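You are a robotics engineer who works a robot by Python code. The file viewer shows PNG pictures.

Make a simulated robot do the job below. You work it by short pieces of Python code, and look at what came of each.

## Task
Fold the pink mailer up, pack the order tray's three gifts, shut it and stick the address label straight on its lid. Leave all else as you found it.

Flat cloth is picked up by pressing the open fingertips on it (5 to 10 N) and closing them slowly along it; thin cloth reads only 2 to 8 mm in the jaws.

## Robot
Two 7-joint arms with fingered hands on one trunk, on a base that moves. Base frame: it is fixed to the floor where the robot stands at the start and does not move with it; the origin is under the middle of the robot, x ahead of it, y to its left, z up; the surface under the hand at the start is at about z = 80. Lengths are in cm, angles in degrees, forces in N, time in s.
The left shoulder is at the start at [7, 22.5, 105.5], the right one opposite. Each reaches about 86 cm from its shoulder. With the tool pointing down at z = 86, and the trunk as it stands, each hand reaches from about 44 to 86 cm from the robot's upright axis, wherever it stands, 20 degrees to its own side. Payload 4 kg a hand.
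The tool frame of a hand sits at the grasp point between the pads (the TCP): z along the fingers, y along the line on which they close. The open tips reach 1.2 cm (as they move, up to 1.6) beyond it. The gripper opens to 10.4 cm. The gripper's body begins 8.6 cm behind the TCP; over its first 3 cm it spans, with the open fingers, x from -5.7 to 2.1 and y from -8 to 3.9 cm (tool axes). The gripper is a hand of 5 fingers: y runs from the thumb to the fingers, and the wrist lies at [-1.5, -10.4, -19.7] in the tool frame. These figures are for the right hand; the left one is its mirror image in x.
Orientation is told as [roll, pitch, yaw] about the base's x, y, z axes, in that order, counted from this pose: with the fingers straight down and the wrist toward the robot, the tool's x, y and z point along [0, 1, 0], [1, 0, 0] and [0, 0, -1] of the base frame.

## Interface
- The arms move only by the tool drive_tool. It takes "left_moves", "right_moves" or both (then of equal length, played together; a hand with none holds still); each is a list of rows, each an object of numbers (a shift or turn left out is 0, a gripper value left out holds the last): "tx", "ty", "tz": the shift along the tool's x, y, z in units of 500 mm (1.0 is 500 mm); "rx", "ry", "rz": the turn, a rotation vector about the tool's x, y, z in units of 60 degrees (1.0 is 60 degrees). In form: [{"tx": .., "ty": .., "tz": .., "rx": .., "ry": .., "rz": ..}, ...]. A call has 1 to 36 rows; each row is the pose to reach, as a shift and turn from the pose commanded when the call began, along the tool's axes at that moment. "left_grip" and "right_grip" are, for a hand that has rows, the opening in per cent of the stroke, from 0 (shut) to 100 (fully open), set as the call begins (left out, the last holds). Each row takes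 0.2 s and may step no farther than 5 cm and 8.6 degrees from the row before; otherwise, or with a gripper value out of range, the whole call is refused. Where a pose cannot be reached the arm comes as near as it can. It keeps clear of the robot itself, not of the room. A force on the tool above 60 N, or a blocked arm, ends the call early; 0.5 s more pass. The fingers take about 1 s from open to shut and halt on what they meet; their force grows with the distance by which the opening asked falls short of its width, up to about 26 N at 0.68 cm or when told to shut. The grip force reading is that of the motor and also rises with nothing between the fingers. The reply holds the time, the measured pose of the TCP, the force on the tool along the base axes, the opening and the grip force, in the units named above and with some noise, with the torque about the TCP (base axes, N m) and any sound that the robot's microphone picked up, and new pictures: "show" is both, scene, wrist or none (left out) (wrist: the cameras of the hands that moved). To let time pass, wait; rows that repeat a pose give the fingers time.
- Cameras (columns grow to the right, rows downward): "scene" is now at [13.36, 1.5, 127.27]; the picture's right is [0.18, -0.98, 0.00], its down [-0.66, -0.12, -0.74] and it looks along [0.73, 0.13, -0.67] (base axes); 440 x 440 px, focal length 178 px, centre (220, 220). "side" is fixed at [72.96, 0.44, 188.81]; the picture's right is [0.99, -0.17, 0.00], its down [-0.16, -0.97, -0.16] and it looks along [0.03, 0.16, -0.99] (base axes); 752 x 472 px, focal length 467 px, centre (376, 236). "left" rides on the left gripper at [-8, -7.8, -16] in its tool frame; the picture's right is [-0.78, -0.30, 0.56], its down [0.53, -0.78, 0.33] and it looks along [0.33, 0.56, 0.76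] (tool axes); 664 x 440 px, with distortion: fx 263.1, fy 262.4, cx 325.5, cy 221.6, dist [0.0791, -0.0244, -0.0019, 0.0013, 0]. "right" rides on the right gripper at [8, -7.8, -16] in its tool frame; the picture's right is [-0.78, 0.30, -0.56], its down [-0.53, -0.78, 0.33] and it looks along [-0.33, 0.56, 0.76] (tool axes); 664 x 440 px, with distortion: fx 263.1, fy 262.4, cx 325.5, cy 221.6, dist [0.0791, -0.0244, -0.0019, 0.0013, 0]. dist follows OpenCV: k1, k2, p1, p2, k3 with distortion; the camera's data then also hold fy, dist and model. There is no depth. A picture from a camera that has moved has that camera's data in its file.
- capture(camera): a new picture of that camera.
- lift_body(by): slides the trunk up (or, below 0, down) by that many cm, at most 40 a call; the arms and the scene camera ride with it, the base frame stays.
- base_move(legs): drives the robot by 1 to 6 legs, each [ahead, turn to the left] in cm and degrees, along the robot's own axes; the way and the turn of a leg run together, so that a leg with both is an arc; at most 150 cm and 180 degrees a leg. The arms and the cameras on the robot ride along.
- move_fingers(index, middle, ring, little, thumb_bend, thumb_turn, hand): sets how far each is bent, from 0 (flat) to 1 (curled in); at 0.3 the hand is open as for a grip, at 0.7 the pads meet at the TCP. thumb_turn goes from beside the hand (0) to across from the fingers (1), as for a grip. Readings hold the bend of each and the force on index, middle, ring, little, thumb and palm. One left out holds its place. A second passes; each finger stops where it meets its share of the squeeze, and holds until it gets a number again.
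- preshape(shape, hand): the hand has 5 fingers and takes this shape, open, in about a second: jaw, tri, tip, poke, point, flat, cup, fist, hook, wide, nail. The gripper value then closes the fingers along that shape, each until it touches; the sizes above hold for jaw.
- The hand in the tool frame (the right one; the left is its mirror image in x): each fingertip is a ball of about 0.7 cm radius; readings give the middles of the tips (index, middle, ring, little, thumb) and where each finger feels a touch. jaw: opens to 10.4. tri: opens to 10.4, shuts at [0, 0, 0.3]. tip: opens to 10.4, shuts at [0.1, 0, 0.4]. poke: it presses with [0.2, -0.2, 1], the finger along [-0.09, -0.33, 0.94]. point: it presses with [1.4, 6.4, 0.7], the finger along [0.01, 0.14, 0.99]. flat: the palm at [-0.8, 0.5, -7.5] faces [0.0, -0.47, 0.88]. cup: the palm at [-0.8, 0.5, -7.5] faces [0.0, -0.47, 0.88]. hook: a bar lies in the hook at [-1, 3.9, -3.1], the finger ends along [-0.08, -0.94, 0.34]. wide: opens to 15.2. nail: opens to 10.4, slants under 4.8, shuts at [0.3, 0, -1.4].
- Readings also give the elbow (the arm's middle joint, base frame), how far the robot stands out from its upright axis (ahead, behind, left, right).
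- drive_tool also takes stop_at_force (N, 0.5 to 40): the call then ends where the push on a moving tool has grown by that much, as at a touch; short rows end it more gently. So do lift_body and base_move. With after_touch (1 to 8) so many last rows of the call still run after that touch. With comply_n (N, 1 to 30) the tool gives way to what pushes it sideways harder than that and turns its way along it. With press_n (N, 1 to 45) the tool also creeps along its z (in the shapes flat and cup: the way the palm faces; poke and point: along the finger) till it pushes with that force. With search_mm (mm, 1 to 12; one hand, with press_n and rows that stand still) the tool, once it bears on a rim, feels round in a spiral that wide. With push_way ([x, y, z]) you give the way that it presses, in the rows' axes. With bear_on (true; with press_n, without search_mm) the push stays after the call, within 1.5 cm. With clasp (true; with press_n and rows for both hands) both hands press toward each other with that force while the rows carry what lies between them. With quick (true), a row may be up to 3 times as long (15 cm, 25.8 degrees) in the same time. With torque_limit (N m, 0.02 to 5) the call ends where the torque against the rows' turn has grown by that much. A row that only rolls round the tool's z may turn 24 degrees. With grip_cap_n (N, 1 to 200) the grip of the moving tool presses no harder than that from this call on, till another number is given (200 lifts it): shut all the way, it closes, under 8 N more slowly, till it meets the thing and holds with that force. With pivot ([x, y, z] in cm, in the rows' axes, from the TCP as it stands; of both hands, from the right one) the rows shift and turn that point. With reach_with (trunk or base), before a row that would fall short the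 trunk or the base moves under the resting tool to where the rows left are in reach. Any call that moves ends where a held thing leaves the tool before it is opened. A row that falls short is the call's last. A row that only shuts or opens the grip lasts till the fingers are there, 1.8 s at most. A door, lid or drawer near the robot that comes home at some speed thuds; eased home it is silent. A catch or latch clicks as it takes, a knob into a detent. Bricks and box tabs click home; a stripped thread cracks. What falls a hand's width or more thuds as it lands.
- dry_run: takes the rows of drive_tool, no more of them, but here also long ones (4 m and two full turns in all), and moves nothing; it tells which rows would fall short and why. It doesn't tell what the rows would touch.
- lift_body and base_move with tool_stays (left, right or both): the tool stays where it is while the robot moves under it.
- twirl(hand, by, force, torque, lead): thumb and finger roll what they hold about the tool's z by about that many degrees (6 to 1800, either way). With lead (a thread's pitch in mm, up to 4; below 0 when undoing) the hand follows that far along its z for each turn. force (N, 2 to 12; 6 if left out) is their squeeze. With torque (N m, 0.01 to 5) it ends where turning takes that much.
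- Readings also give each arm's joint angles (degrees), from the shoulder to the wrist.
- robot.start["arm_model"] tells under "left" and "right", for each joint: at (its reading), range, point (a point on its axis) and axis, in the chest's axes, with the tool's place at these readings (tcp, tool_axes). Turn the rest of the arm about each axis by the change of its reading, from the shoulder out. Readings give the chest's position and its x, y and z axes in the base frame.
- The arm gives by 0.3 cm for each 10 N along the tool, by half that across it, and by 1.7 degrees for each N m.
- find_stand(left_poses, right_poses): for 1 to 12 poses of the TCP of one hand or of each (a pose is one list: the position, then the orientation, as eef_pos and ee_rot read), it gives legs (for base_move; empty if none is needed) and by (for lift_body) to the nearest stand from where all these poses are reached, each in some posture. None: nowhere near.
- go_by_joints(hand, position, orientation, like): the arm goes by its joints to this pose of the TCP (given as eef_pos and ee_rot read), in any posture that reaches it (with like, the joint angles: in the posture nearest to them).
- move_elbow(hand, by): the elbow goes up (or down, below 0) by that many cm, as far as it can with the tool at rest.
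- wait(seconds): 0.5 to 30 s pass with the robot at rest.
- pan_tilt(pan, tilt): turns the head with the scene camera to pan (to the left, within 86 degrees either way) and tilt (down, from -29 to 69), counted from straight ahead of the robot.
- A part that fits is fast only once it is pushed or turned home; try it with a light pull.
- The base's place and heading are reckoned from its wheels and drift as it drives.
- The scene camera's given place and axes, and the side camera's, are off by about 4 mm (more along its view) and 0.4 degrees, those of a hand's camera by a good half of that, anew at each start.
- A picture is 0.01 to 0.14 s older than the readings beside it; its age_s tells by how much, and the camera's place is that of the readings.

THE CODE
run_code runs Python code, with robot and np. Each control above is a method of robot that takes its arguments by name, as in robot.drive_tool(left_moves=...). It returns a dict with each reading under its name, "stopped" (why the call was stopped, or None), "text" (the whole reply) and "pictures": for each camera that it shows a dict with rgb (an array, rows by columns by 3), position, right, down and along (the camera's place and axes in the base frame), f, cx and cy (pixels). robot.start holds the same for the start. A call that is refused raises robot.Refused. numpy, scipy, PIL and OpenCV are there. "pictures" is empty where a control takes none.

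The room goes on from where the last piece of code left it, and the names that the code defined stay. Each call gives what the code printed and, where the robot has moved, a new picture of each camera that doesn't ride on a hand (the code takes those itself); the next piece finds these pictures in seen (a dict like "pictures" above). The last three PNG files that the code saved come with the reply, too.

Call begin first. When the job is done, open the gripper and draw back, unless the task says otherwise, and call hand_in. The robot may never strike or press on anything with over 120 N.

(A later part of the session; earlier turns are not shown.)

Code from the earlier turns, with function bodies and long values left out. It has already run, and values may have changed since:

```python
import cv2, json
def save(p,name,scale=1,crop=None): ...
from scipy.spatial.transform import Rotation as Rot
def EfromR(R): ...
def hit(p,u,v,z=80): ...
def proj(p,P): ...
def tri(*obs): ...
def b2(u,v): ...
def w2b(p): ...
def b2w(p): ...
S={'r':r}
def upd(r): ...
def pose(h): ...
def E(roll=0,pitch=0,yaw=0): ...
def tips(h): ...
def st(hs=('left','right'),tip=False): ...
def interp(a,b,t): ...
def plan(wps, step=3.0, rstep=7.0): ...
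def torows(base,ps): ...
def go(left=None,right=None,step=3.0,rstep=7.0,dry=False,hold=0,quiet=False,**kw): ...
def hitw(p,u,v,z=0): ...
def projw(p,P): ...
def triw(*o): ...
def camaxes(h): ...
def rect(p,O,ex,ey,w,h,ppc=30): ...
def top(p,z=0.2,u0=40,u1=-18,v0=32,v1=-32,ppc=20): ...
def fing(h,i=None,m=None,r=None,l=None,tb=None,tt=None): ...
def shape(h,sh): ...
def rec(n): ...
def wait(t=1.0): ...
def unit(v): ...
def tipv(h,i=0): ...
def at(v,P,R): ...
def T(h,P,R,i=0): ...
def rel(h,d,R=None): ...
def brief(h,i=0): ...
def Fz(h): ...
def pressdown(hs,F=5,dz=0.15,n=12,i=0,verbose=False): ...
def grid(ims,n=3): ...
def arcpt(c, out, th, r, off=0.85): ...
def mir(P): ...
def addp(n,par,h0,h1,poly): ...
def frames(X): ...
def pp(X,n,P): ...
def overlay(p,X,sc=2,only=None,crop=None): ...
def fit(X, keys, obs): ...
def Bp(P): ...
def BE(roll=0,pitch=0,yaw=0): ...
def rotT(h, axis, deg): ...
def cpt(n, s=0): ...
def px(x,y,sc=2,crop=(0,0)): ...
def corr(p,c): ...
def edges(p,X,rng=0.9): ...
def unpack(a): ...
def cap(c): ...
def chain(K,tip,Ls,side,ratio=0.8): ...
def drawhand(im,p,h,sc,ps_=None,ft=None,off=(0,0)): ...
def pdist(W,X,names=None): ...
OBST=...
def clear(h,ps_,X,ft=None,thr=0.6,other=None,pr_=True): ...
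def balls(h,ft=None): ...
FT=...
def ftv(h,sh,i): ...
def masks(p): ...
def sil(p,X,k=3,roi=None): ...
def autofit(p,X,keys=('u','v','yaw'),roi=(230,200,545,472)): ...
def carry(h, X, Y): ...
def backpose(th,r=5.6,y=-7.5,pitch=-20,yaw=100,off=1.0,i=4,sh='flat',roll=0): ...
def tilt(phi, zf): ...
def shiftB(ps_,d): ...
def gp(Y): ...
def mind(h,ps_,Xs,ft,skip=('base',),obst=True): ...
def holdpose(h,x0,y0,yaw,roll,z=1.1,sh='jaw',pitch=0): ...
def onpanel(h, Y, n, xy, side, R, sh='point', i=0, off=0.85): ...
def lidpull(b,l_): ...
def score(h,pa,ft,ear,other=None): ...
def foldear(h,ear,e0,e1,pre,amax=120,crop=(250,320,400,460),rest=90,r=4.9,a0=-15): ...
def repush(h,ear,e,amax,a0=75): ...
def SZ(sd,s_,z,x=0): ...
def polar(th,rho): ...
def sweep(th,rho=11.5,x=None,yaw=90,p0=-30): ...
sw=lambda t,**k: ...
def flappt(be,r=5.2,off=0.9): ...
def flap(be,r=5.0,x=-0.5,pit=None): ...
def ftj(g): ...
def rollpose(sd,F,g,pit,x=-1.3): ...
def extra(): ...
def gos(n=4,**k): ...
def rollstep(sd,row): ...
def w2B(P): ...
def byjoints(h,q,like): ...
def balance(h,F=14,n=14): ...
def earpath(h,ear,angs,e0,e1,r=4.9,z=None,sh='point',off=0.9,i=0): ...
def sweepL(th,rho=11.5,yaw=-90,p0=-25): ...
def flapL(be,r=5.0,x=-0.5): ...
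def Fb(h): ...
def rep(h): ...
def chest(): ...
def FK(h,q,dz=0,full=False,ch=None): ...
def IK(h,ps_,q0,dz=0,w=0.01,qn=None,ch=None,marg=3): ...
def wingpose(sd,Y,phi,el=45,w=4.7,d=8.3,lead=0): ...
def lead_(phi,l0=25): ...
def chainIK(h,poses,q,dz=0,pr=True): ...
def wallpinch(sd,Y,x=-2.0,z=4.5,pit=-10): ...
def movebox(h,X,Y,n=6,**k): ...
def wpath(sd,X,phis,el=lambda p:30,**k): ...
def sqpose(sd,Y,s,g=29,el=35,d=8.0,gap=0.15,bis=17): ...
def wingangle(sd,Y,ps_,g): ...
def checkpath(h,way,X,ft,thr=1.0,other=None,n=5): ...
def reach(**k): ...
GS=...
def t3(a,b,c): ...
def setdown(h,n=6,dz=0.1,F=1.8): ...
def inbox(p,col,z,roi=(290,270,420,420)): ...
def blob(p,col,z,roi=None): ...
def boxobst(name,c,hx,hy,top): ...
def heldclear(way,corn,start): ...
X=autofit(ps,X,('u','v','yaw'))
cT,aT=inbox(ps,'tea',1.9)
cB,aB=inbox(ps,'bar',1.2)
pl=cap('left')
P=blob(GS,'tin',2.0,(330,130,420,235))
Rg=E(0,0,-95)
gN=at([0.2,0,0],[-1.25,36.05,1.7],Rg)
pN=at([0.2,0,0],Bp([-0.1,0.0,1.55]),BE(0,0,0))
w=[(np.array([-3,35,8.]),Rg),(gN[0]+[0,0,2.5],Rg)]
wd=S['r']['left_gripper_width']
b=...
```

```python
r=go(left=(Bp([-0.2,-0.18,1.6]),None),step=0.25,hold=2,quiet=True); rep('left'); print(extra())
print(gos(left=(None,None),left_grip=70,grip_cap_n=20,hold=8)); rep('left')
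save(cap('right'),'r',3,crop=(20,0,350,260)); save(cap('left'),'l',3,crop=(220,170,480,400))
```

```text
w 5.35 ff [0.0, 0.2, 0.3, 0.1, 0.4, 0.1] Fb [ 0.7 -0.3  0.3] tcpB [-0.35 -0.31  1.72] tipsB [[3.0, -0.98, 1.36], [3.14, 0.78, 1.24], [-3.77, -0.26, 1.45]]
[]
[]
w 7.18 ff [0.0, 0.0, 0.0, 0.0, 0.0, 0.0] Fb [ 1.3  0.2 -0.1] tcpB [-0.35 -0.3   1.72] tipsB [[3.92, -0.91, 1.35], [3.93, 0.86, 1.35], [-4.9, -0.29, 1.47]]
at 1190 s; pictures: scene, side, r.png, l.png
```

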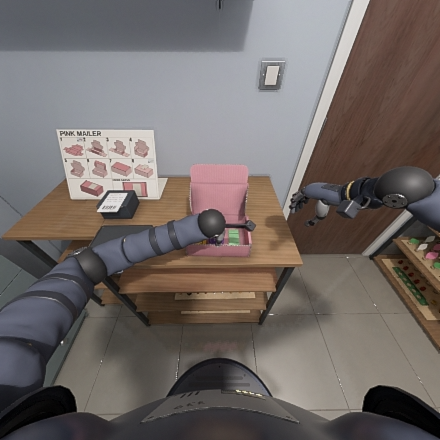

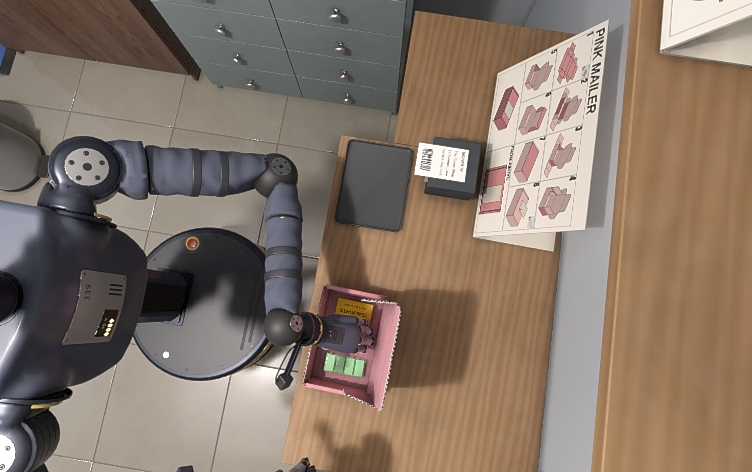

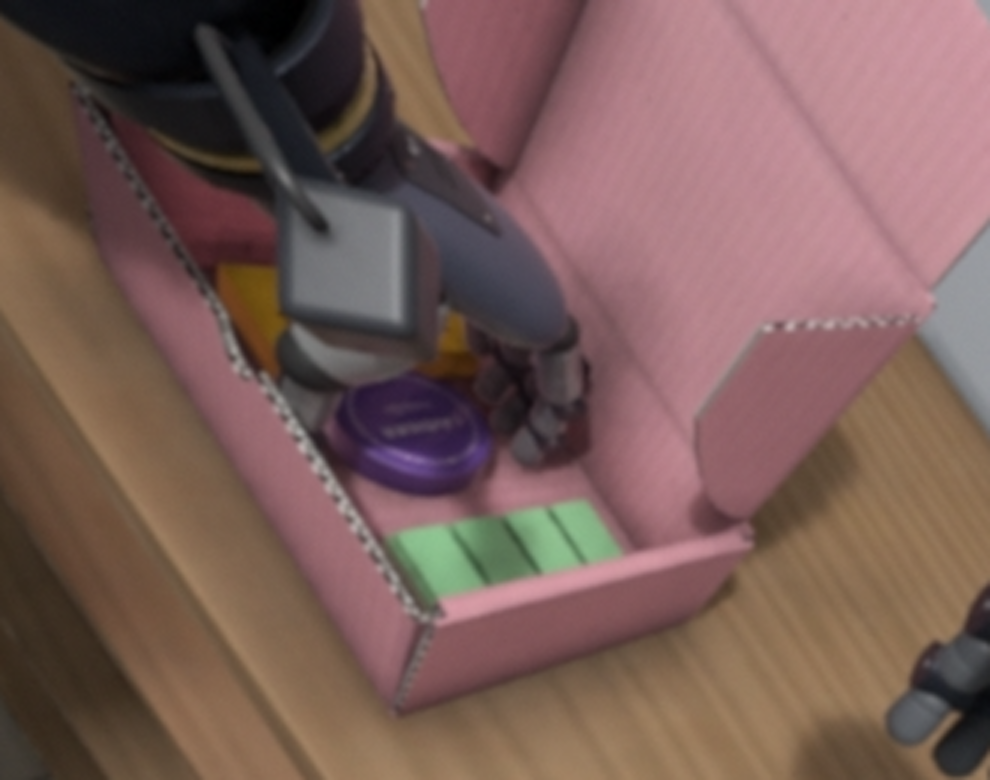

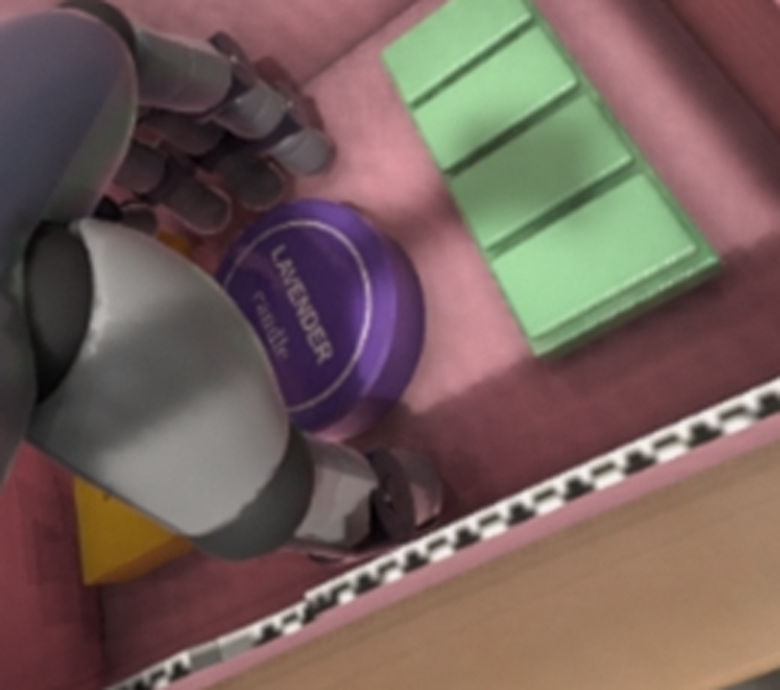

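```python
w=[(Bp([-0.35,-0.3,4.2]),None)]
print(gos(left=w,step=0.6)); print(gos(left=(None,None),left_grip=30,hold=3))
w=[(Bp([-1.5,0,10]),BE(0,0,0)),(Bp([-6,16.0,13]),BE(0,0,0))]
w=[(Bp([-1.5,0,10]),BE(0,0,0)),(Bp([-8,2,12]),BE(0,0,0)),(Bp([-8,16.5,12]),BE(0,0,0))]
b=checkpath('left',w,X,ftj(30),thr=0.5)
if not b and reach(left=w): print(gos(left=w,step=2,hold=2))
ps=cap('side'); X=autofit(ps,X,('u','v','yaw','back')); cT,aT=inbox(ps,'tea',1.9); cB,aB=inbox(ps,'bar',1.2); cN,_=inbox(ps,'tin',1.9)
save(overlay(ps,X,5,only=['base'],crop=(295,270,420,420)),'o'); pl=cap('left'); print(w2B(b2w(pl['position']))); save(pl,'l',2); save(overlay(pl,X,2,only=['wingL','wingR','lid','innerL','tuck']),'l2')
```

```text
[]
[]
path left clear
every row is in reach
left fingertips at the last pose, as now bent (base frame): [[65.1, 12.0, 91.5], [65.7, 13.6, 91.5], [66.4, 15.0, 91.9], [67.2, 16.4, 93.1], [61.1, 14.2, 91.7]]
[]
{'u': -5.08, 'v': -0.08, 'yaw': -2.39, 'back': 83.97}
tea centre [0.29 6.49] long axis 179.9 size [4.2 8.3] x -3.9 4.5 y 4.3 8.7
bar centre [ 0.69 -5.87] long axis 1.5 size [3.7 8.8] x -3.7 5.1 y -7.9 -4.0
tin centre [-0.42  0.75] long axis 36.5 size [4.6 4.7] x -3.1 2.3 y -1.9 3.4
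[-16.41   8.44  27.54]
at 1197 s; pictures: scene, side, o.png, l.png, l2.png
```

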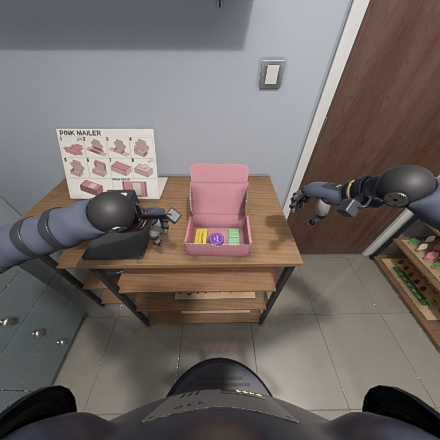

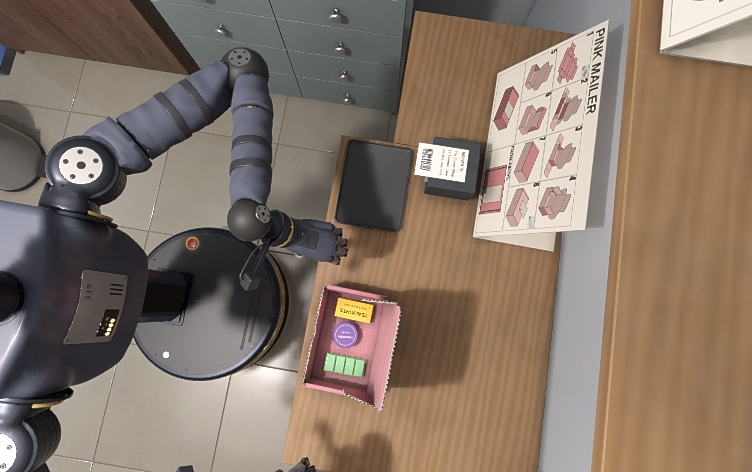

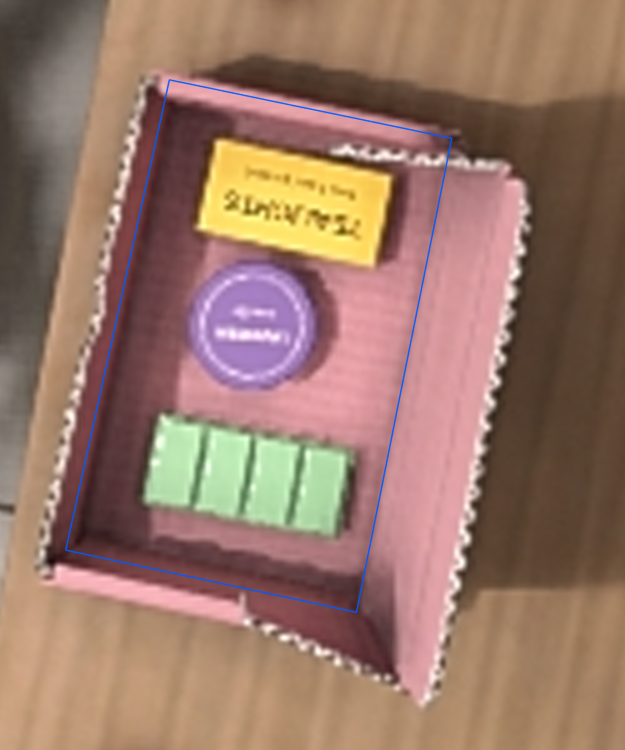

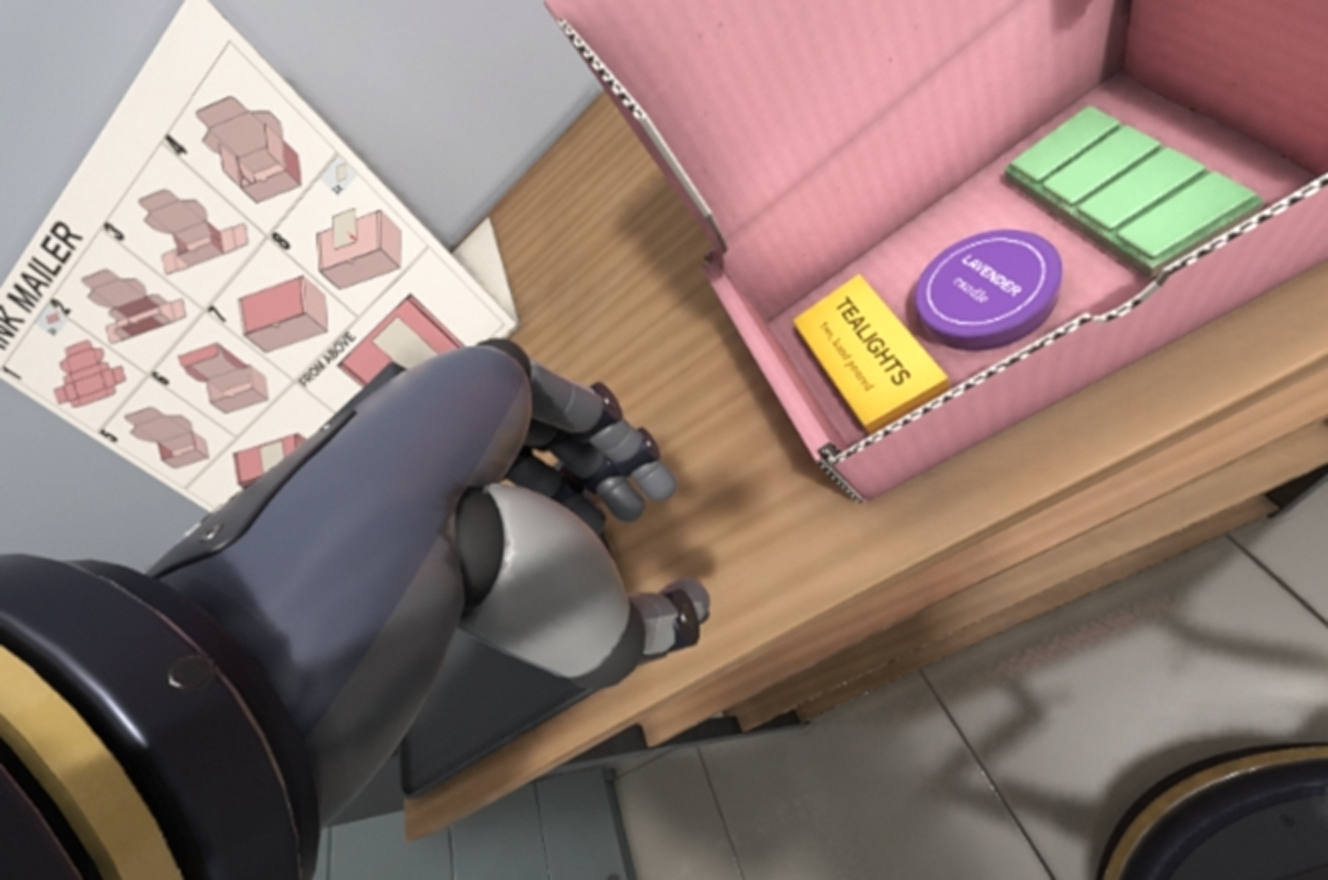

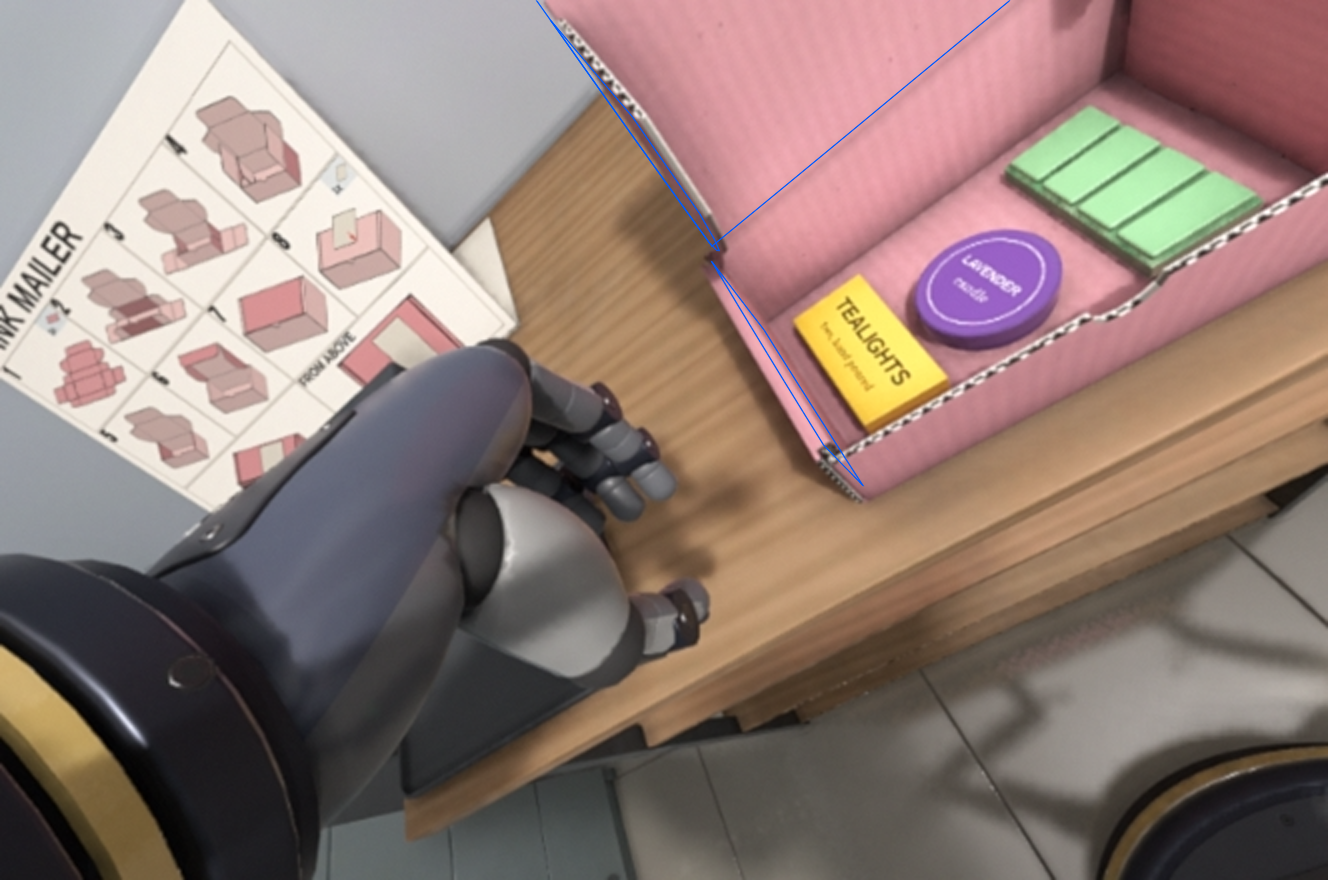

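```python
for p_ in [(795,325),(869,430),(861,275),(947,381)]: print(w2B(hitw(pl,*px(*p_),2.05)))
# rectify plane through the wing tips (parallel to lid, 6.3 in front)
M=frames(X)['lid']; o=pp(X,'lid',[13.76+13,12,6.25]); im=rect(pl,o,-M[:3,1],-M[:3,0],6,13,60).copy()
for y in range(7,13): cv2.line(im,(int((12-y)*60),0),(int((12-y)*60),780),(0,0,255),1); cv2.putText(im,str(y),(int((12-y)*60)+2,14),0,.5,(0,0,255),1)
o=Bp([7,12,2.05]); Mb=frames(X)['base']; im2=rect(pl,o,-Mb[:3,1],-Mb[:3,0],6,13,60).copy()
for y in range(7,13): cv2.line(im2,(int((12-y)*60),0),(int((12-y)*60),780),(0,0,255),1); cv2.putText(im2,str(y),(int((12-y)*60)+2,14),0,.5,(0,0,255),1)
save(np.hstack([im,im2]),'m')
```

```text
[3.62 8.45 2.05]
[-4.38  8.4   2.05]
[3.84 4.28 2.05]
[-4.21  4.47  2.05]
at 1197 s; pictures: m.png
```

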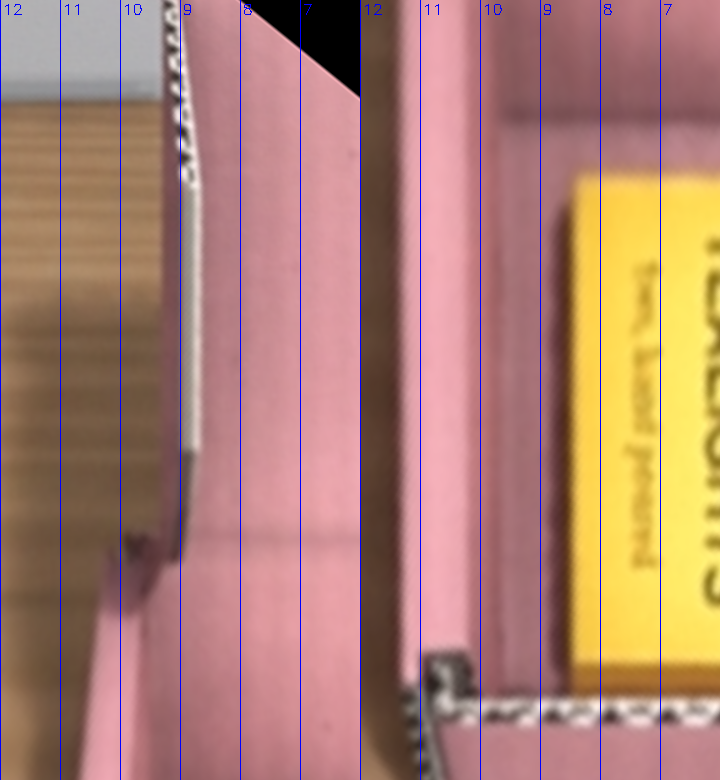

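```python
boxobst('teaB',cT,4.2,2.15,2.05); boxobst('barB',cB,4.6,2.1,1.4); boxobst('tinB',cN,2.8,2.8,2.0)
print(gos(left=(Bp([-8,24,14]),BE(-25,0,0)),step=2))
shape('left','wide'); wait(1.0) if 'wait' in globals() else None
WD={}
for g in (100,92,84):
    gos(left=(None,None),left_grip=g,hold=5); WD[g]=np.array(S['r']['left_fingertips'])*[-1,1,1]; print(g,S['r']['left_gripper_width'],WD[g].round(2).tolist())
gos(left=(None,None),left_grip=100,hold=5); st('left')
save(cap('side'),'s',3,crop=(230,150,480,420)); save(cap('right'),'r',1.5)
```

```text
[]
100 15.19 [[0.62, 8.22, -1.48], [-1.12, 8.31, -1.33], [-2.85, 8.31, -1.73], [-4.6, 7.79, -3.81], [-0.0, -8.4, -1.54]]
92 14.09 [[0.65, 7.58, -0.91], [-1.14, 7.76, -0.86], [-2.81, 7.75, -1.24], [-4.49, 7.44, -3.23], [-0.04, -7.82, -0.98]]
84 12.88 [[0.6, 7.06, -0.55], [-1.11, 7.14, -0.33], [-2.66, 7.26, -0.73], [-4.3, 6.83, -2.82], [-0.08, -7.12, -0.47]]
  > left joints allow a turn about the tool's z of: [210.0, -130.0]
left p [-12.02  24.32  14.02] e [-25.    0.2  -2.3] F [0.  0.  0.2] w 15.17 gf 0.1 ff [0.0, 0.0, 0.0, 0.1, 0.0, 0.0] q [58, 82, -57, 127, 76, -52, 55] elb [-46.  55.  29.]
at 1207 s; pictures: scene, side, s.png, r.png
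```

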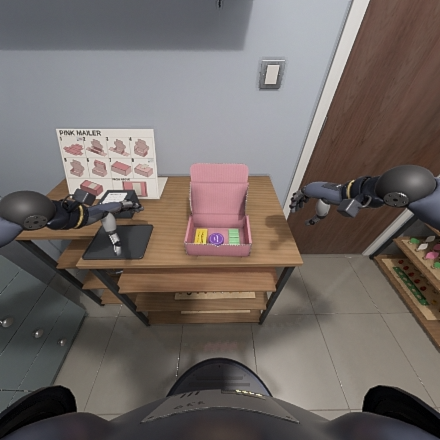

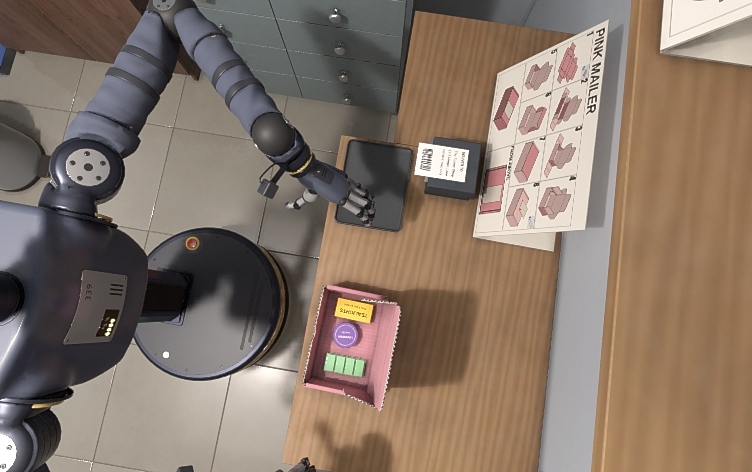

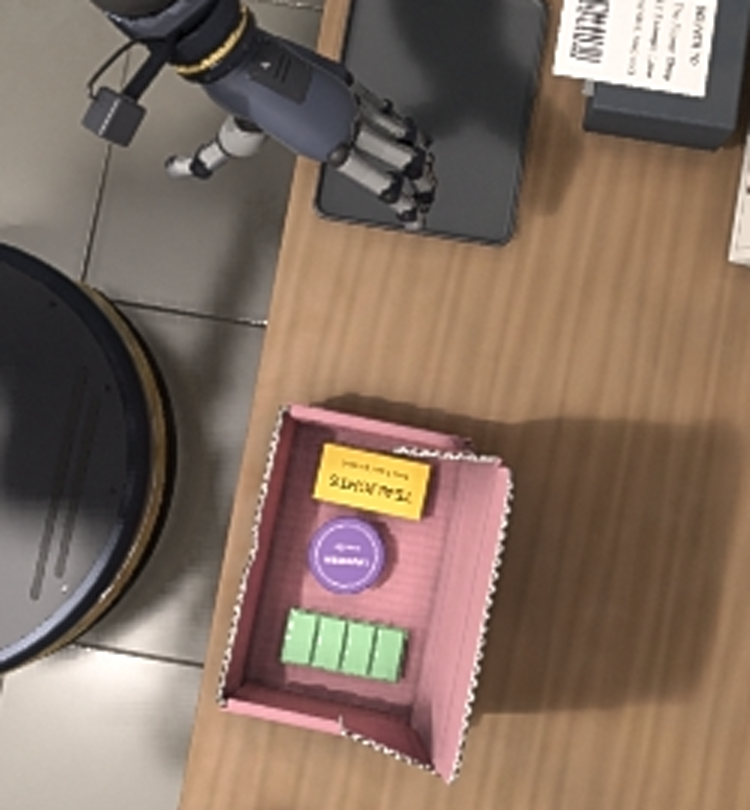

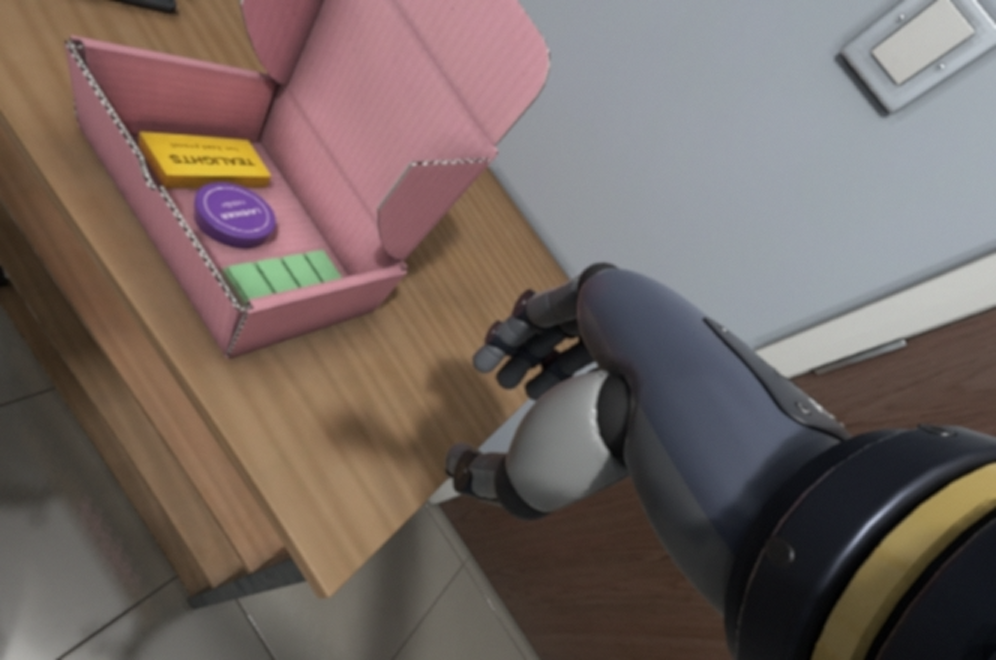

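```python
shape('left','point'); wait(1.5); print(np.round(S['r']['left_fingertips'],1).tolist(), FT['point'])
def backstop(x=8.3,y=6.0,z=6.1,pit=-18,yaw=-98):
    return at(ftv('left','point',0),Bp([x,y,z]),BE(0,pit,yaw))
bs=backstop(); clear('left',bs,X,FT['point'],thr=1.5)
wl=[(Bp([6,22,12]),BE(0,-18,-75)),backstop(10,11,8.5),backstop(9.3)]
b=checkpath('left',wl,X,FT['point'],thr=0.7); okL=reach(left=wl+[bs])
chainIK('left',wl+[bs],np.array(S['r']['left_joint angles']))
def tuckpose(Y,phi,r=5.0,y=1.5,lead=0):
    P=pp(dict(Y,tuck=phi),'tuck',[26.76+r,y,0]); M=frames(dict(Y,tuck=phi+lead))['tuck'][:3,:3]
    yy=-M[:,2]; z=-M[:,0]; return at([0,0,0.3],P,np.stack([np.cross(yy,z),yy,z],1))
for phi in (0,50,80,100):
    P=tuckpose(X,phi,lead=lead_(phi,18)); print(phi,EfromR(P[1]).round(0),end=' '); clear('right',P,dict(X,tuck=phi),ftj(3),thr=1.5,other=(bs,FT['point']))
chainIK('right',[tuckpose(X,phi,lead=lead_(phi,18)) for phi in (0,25,50,75,100)],np.array(S['r']['right_joint angles']))
Rw=BE(0,-45,22); i0=ftj(0)[0]
wp=lambda y:at(i0,Bp([2.9,y,15.6]),Rw)
for y in (7.0,8.1): clear('right',wp(y),X,ftj(0),thr=1.2,other=(bs,FT['point']))
```

```text
[[-1.3, 6.3, 0.1], [0.9, -0.7, -5.7], [2.4, -1.0, -6.3], [3.7, -1.0, -6.6], [-1.8, 3.1, -2.7]] [[1.36, 6.33, -0.06], [-1.04, -0.68, -5.72], [-2.46, -0.88, -6.26], [-3.71, -1.1, -6.77], [1.8, 3.01, -2.69]]
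back:idx3-0.0,th3+0.1,idx2+0.2,th2+0.8  lid:idx3-0.1,idx2-0.1,idx1-0.1,th3+0.1  earBL:th3+0.3,th2+0.9  sideL:th3+0.7,th2+1.0  spineL:th3+1.0,th2+1.3  innerL:th3+1.2  wingL:th3+0.1,idx1+0.1,idx2+1.0,palm+1.0
path left clear
left hand would fall short: row 15, 16, 17 (row 15: the arm is stretched; short by 1.2 cm and 3.0 degrees; another posture of the arm reaches the last pose; with reach_with the robot looks for a place from which the rows are in reach)
left fingertips at the last pose, as now bent (base frame): [[74.8, -2.2, 86.0], [80.9, 4.0, 89.3], [82.4, 3.7, 89.8], [83.6, 3.2, 90.1], [76.3, 1.4, 87.6]]
    (0.4, [59, 44, -42, 74, 107, -76, -59])
    (1.1, [75, 16, -48, 19, 104, -95, -99])
    (0.3, [75, 9, -49, 12, 103, -93, -101])
    (0.1, [73, 11, -48, 18, 104, -93, -98])
0 [  0. -12.  -2.] tuck:lit3-0.2,ring3-0.0,idx3+0.0,mid3+0.0
50 [  0. -49.  -2.] tuck:idx3+0.0,mid3+0.0,th3+0.1,ring3+0.1
80 [ -0. -74.  -2.] tuck:idx3+0.0,mid3+0.0,th3+0.1,ring3+0.1
100 [180. -86. 178.] tuck:idx3+0.0,mid3+0.0,th3+0.1,ring3+0.1
    (0.2, [96, 13, -79, 87, 48, -88, 71])
    (0.1, [94, 16, -85, 104, 28, -91, 85])
    (0.1, [91, 16, -96, 113, 3, -98, 96])
    (0.1, [87, 13, -110, 112, -22, -106, 105])
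    (0.1, [77, 9, -119, 95, -53, -112, 109])
wingL:idx3+0.9,idx2+0.9
wingL:idx3-0.2,idx2-0.2,idx1+1.0,th3+1.1
at 1211 s; pictures: scene, side
```

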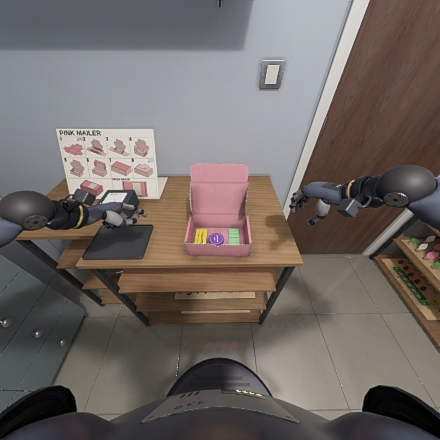

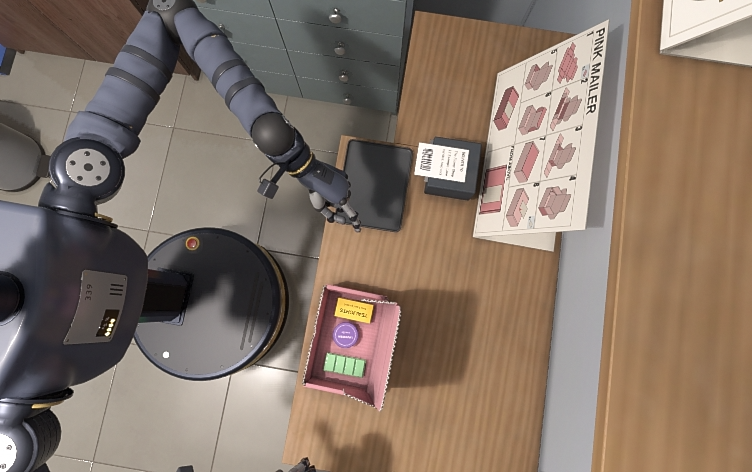

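```python
r=upd(robot.base_move(legs=[[5,0]])); print([l for l in r['text'].split('\n') if l.startswith(('robot x','chest pos','stopped'))]); st()
def backstop(x=8.3,y=6.0,z=6.1,pit=-18,yaw=-101,roll=9):
    R=BE(0,0,0)@np.linalg.inv(E(0,0,0))@Rot.from_euler('y',roll,degrees=True).as_matrix()@E(0,pit,yaw)
    return at(ftv('left','point',0),Bp([x,y,z]),R)
bs=backstop(); clear('left',bs,X,FT['point'],thr=1.5)
wl=[(Bp([6,22,12]),BE(0,-18,-75)),backstop(10,11,8.5),backstop(9.3)]
b=checkpath('left',wl,X,FT['point'],thr=0.7); okL=reach(left=wl+[bs])
_=chainIK('left',wl+[bs],np.array(S['r']['left_joint angles']))
_=chainIK('right',[tuckpose(X,phi,lead=lead_(phi,18)) for phi in (0,25,50,75,100)],np.array(S['r']['right_joint angles']))
pr=cap('right'); save(overlay(pr,X,3,crop=(20,0,390,260)),'r'); pl=cap('left'); save(overlay(pl,X,1.5),'l')
```

```text
['robot x, y, heading: [18.38, 11.12, -19.5]', 'chest position: [18.16, 11.23, 111.73]']
left p [-7.15 24.28 14.14] e [-25.1   0.1  -2.3] F [0.5 0.5 1.1] w 9.57 gf 0.0 ff [0.0, 0.0, 0.2, 0.0, 0.0, 0.0] q [58, 82, -57, 127, 76, -52, 55] elb [-40.  55.  29.]
right p [ -5.06 -24.07  18.06] e [  0.  -10.4  29.8] F [-0.8  0.7  0.5] w 3.78 gf 0.1 ff [0.0, 0.0, 0.1, 0.0, 0.0, 0.1] q [78, 75, -69, 125, 76, -55, 23] elb [-38. -54.  30.]
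back:idx3+0.1,idx2+0.4,th3+0.5,th2+1.1  lid:idx3+0.1,idx2+0.2,th3+0.5,idx1+0.6  earBL:th3+0.6,th2+1.2  sideL:th3+1.2,th2+1.4  wingL:th3+0.5,idx1+1.0,idx2+1.5
path left clear
every row is in reach
left fingertips at the last pose, as now bent (base frame): [[74.9, -2.3, 85.9], [81.8, 3.5, 88.6], [83.3, 3.1, 88.7], [84.5, 2.5, 88.9], [76.8, 1.2, 87.4]]
    (0.3, [53, 52, -41, 87, 110, -72, -54])
    (0.6, [71, 20, -49, 29, 107, -101, -89])
    (0.0, [69, 15, -50, 28, 107, -98, -88])
    (0.1, [66, 18, -49, 36, 107, -97, -85])
    (0.2, [96, 15, -78, 98, 49, -94, 77])
    (0.1, [95, 17, -86, 113, 29, -99, 90])
    (0.1, [93, 15, -98, 121, 6, -107, 100])
    (0.2, [81, 14, -106, 119, -29, -112, 96])
    (0.1, [70, 12, -114, 103, -64, -112, 99])
at 1212 s; pictures: scene, side, r.png, l.png
```

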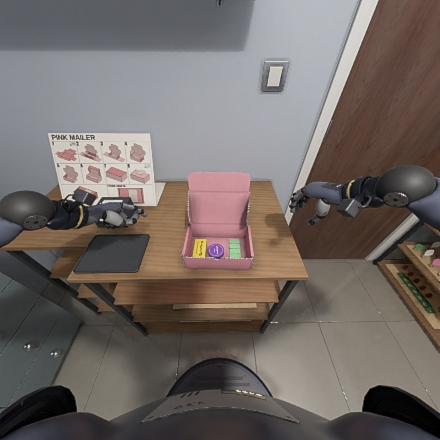

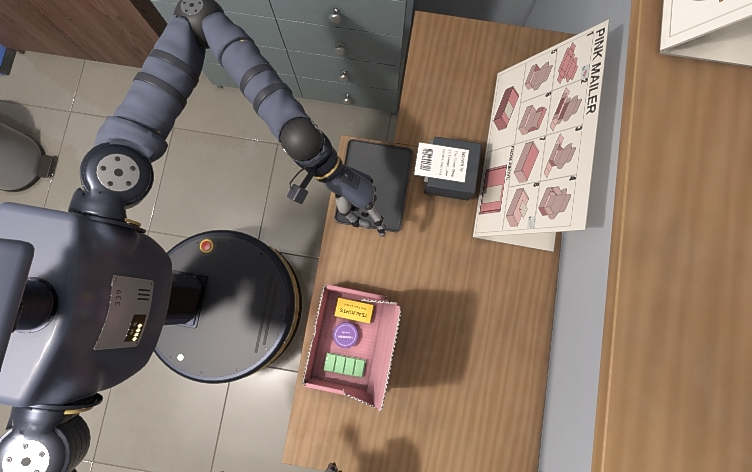

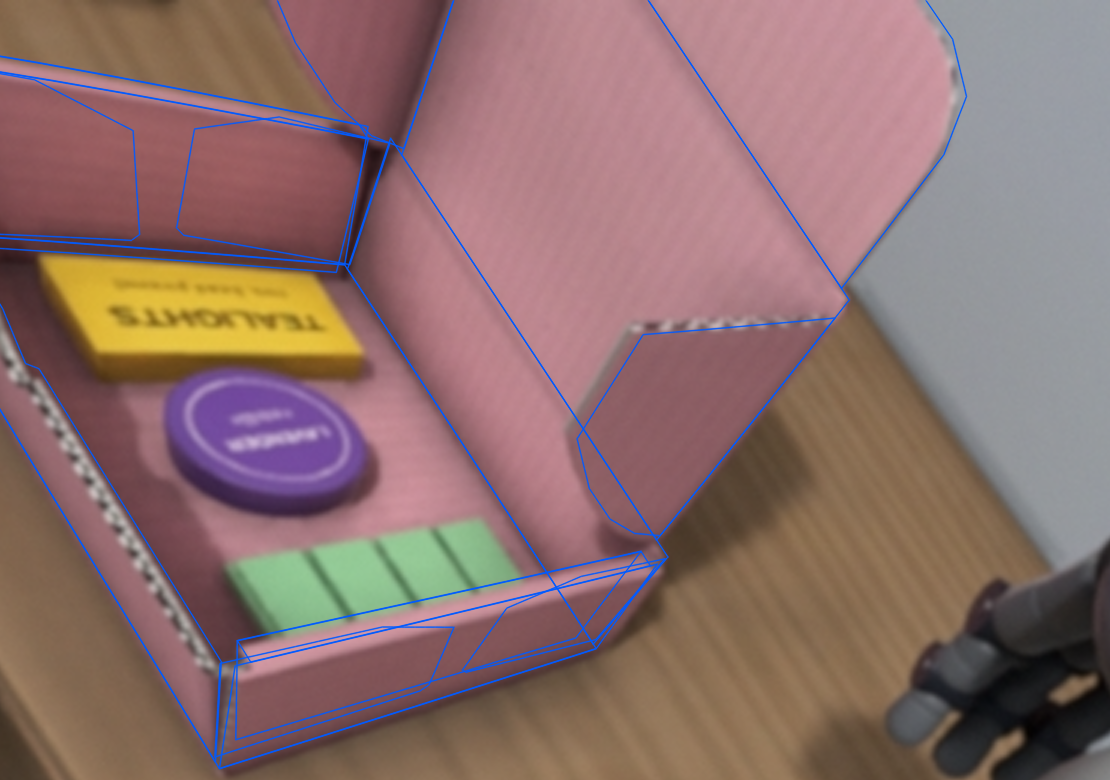

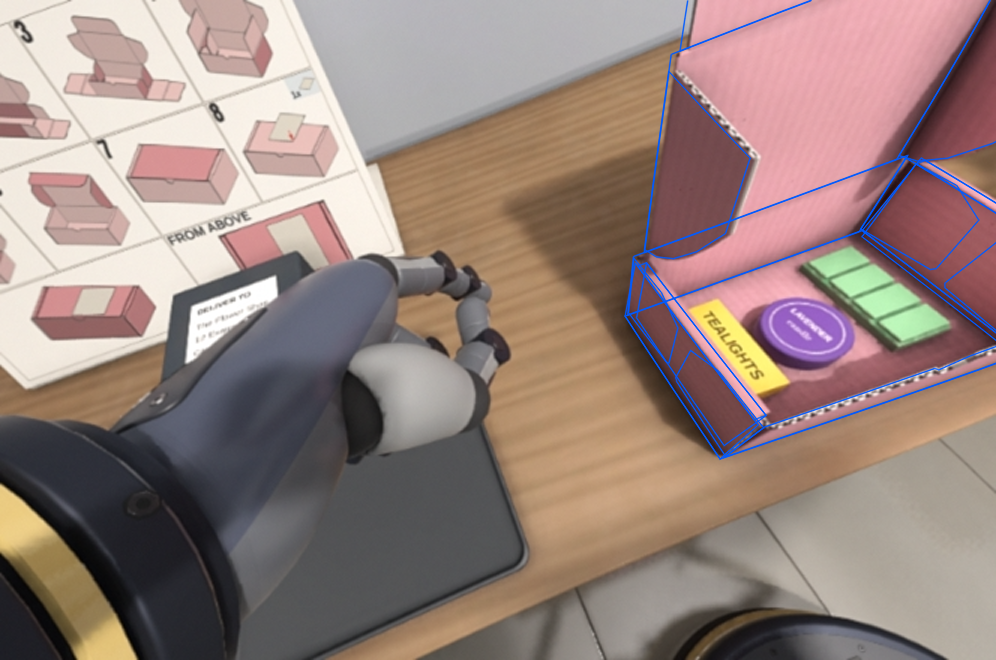

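```python
print(gos(left=wl,step=1.5,rstep=6)); print(gos(left=backstop(8.55),step=0.3,hold=2)); rep('left')
Rw=BE(0,-45,25); wp=lambda y:at(i0,Bp([2.9,y,15.6]),Rw)
wr=[(Bp([-9,-10,18]),BE(0,-35,30)),(Bp([-5,2,17.5]),Rw),wp(6.8)]
b=checkpath('right',wr,X,ftj(36),thr=0.3,other=(pose('left'),))
b=checkpath('right',wr,X,ftj(0),thr=0.5,other=(pose('left'),))
s0=cap('side'); l0=cap('left')
if not b and reach(right=wr+[wp(9)]):
    print(gos(right=wr[:1],right_grip=0,step=2,hold=3)); print(gos(right=wr[1:],step=1.5,hold=1))
    ims=[]
    for y in (7.8,8.3,8.7):
        gos(right=wp(y),step=0.2,hold=2); rep('right'); ims.append(cv2.resize(cap('side')['rgb'][280:330,345:410],None,fx=7,fy=7,interpolation=cv2.INTER_CUBIC))
    gos(right=[wp(6.8),(Bp([-5,1,17.5]),Rw)],step=0.8,hold=2)
    s1=cap('side'); ims=[cv2.resize(s0['rgb'][280:330,345:410],None,fx=7,fy=7,interpolation=cv2.INTER_CUBIC),cv2.resize(s1['rgb'][280:330,345:410],None,fx=7,fy=7,interpolation=cv2.INTER_CUBIC)]+ims
    save(grid(ims,3),'o'); l1=cap('left'); save(overlay(l1,X,1.5),'l')
```

```text
[]
[]
w 9.57 ff [0.0, 0.0, 0.0, 0.0, 0.0, 0.1] Fb [-0.5 -0.5 -0.3] tcpB [10.67 11.68  3.74] tipsB [[8.55, 6.07, 5.98], [12.86, 13.86, 8.74], [9.11, 9.95, 7.54]]
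path right clear
path right clear
right hand would fall short: row 4, 5, 6, 7, 8, 9, 10, 11, 12 (row 4: joint 4 at its end (1 is at the shoulder); short by 2.7 cm and 4.0 degrees; another posture of the arm reaches the last pose; with reach_with the robot looks for a place from which the rows are in reach)
right fingertips at the last pose, as now bent (base frame): [[72.1, 2.7, 97.0], [72.1, 1.0, 96.9], [72.0, -0.7, 97.3], [71.4, -2.2, 98.3], [68.3, 1.8, 93.3]]
at 1219 s; pictures: scene, side
```

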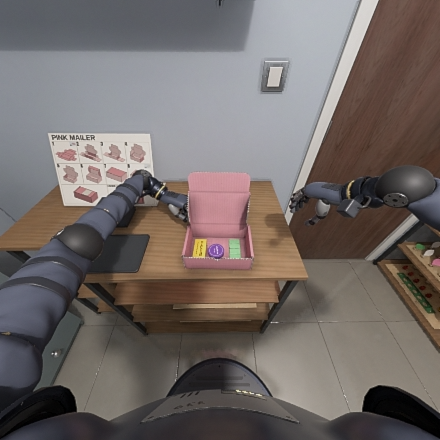

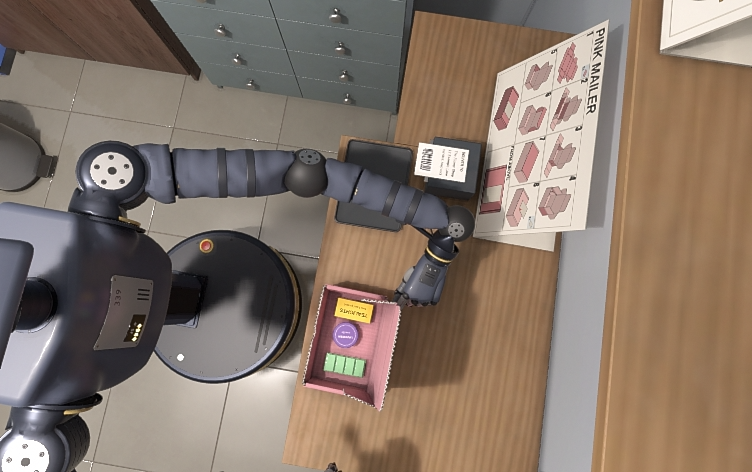

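```python
Rw=BE(0,-38,28); wp=lambda y:at(i0,Bp([2.9,y,15.6]),Rw)
wr=[(Bp([-3,-13,17]),BE(0,-15,35)),(Bp([-2.5,-3,16.5]),BE(0,-25,32)),wp(6.8)]
b=checkpath('right',wr,X,ftj(0),thr=0.5,other=(pose('left'),))
if not b and reach(right=wr+[wp(9)]):
    print(gos(right=(None,None),right_grip=0,hold=5)); print(gos(right=wr,step=1.5,hold=1))
    ims=[]
    for y in (7.8,8.3,8.7):
        gos(right=wp(y),step=0.2,hold=2); rep('right'); ims.append(cv2.resize(cap('side')['rgb'][280:330,345:410],None,fx=7,fy=7,interpolation=cv2.INTER_CUBIC))
    gos(right=[wp(6.8),wr[1]],step=0.8,hold=2)
    s1=cap('side'); ims=[cv2.resize(s0['rgb'][280:330,345:410],None,fx=7,fy=7,interpolation=cv2.INTER_CUBIC),cv2.resize(s1['rgb'][280:330,345:410],None,fx=7,fy=7,interpolation=cv2.INTER_CUBIC)]+ims
    save(grid(ims,3),'o'); l1=cap('left'); save(overlay(l1,X,1.5),'l'); save(overlay(cap('right'),X,1.5,only=['wingL','lid','innerL']),'r')
```

```text
path right clear
every row is in reach
right fingertips at the last pose, as now bent (base frame): [[72.2, 2.8, 96.8], [72.4, 1.1, 96.8], [72.4, -0.6, 97.1], [72.0, -2.2, 98.2], [68.1, 1.7, 93.6]]
[]
[]
w 0.01 ff [0.0, 0.0, 0.0, 0.0, 0.0, 0.0] Fb [-0.2 -0.1 -0.3] tcpB [ 2.41  6.99 15.39] tipsB [[2.61, 7.76, 15.28], [3.25, 6.27, 15.33], [2.27, 6.84, 15.01]]
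w 0.01 ff [0.0, 0.1, 0.0, 0.0, 0.1, 0.0] Fb [0.5 0.5 0.2] tcpB [ 2.51  7.22 15.59] tipsB [[2.69, 7.99, 15.48], [3.35, 6.51, 15.53], [2.37, 7.07, 15.21]]
w 0.01 ff [0.1, 0.0, 0.1, 0.0, 0.1, 0.1] Fb [-0.5 -0.4 -0.7] tcpB [ 2.32  7.78 15.63] tipsB [[2.51, 8.55, 15.53], [3.17, 7.07, 15.56], [2.18, 7.63, 15.25]]
at 1234 s; pictures: scene, side, o.png, l.png, r.png
```

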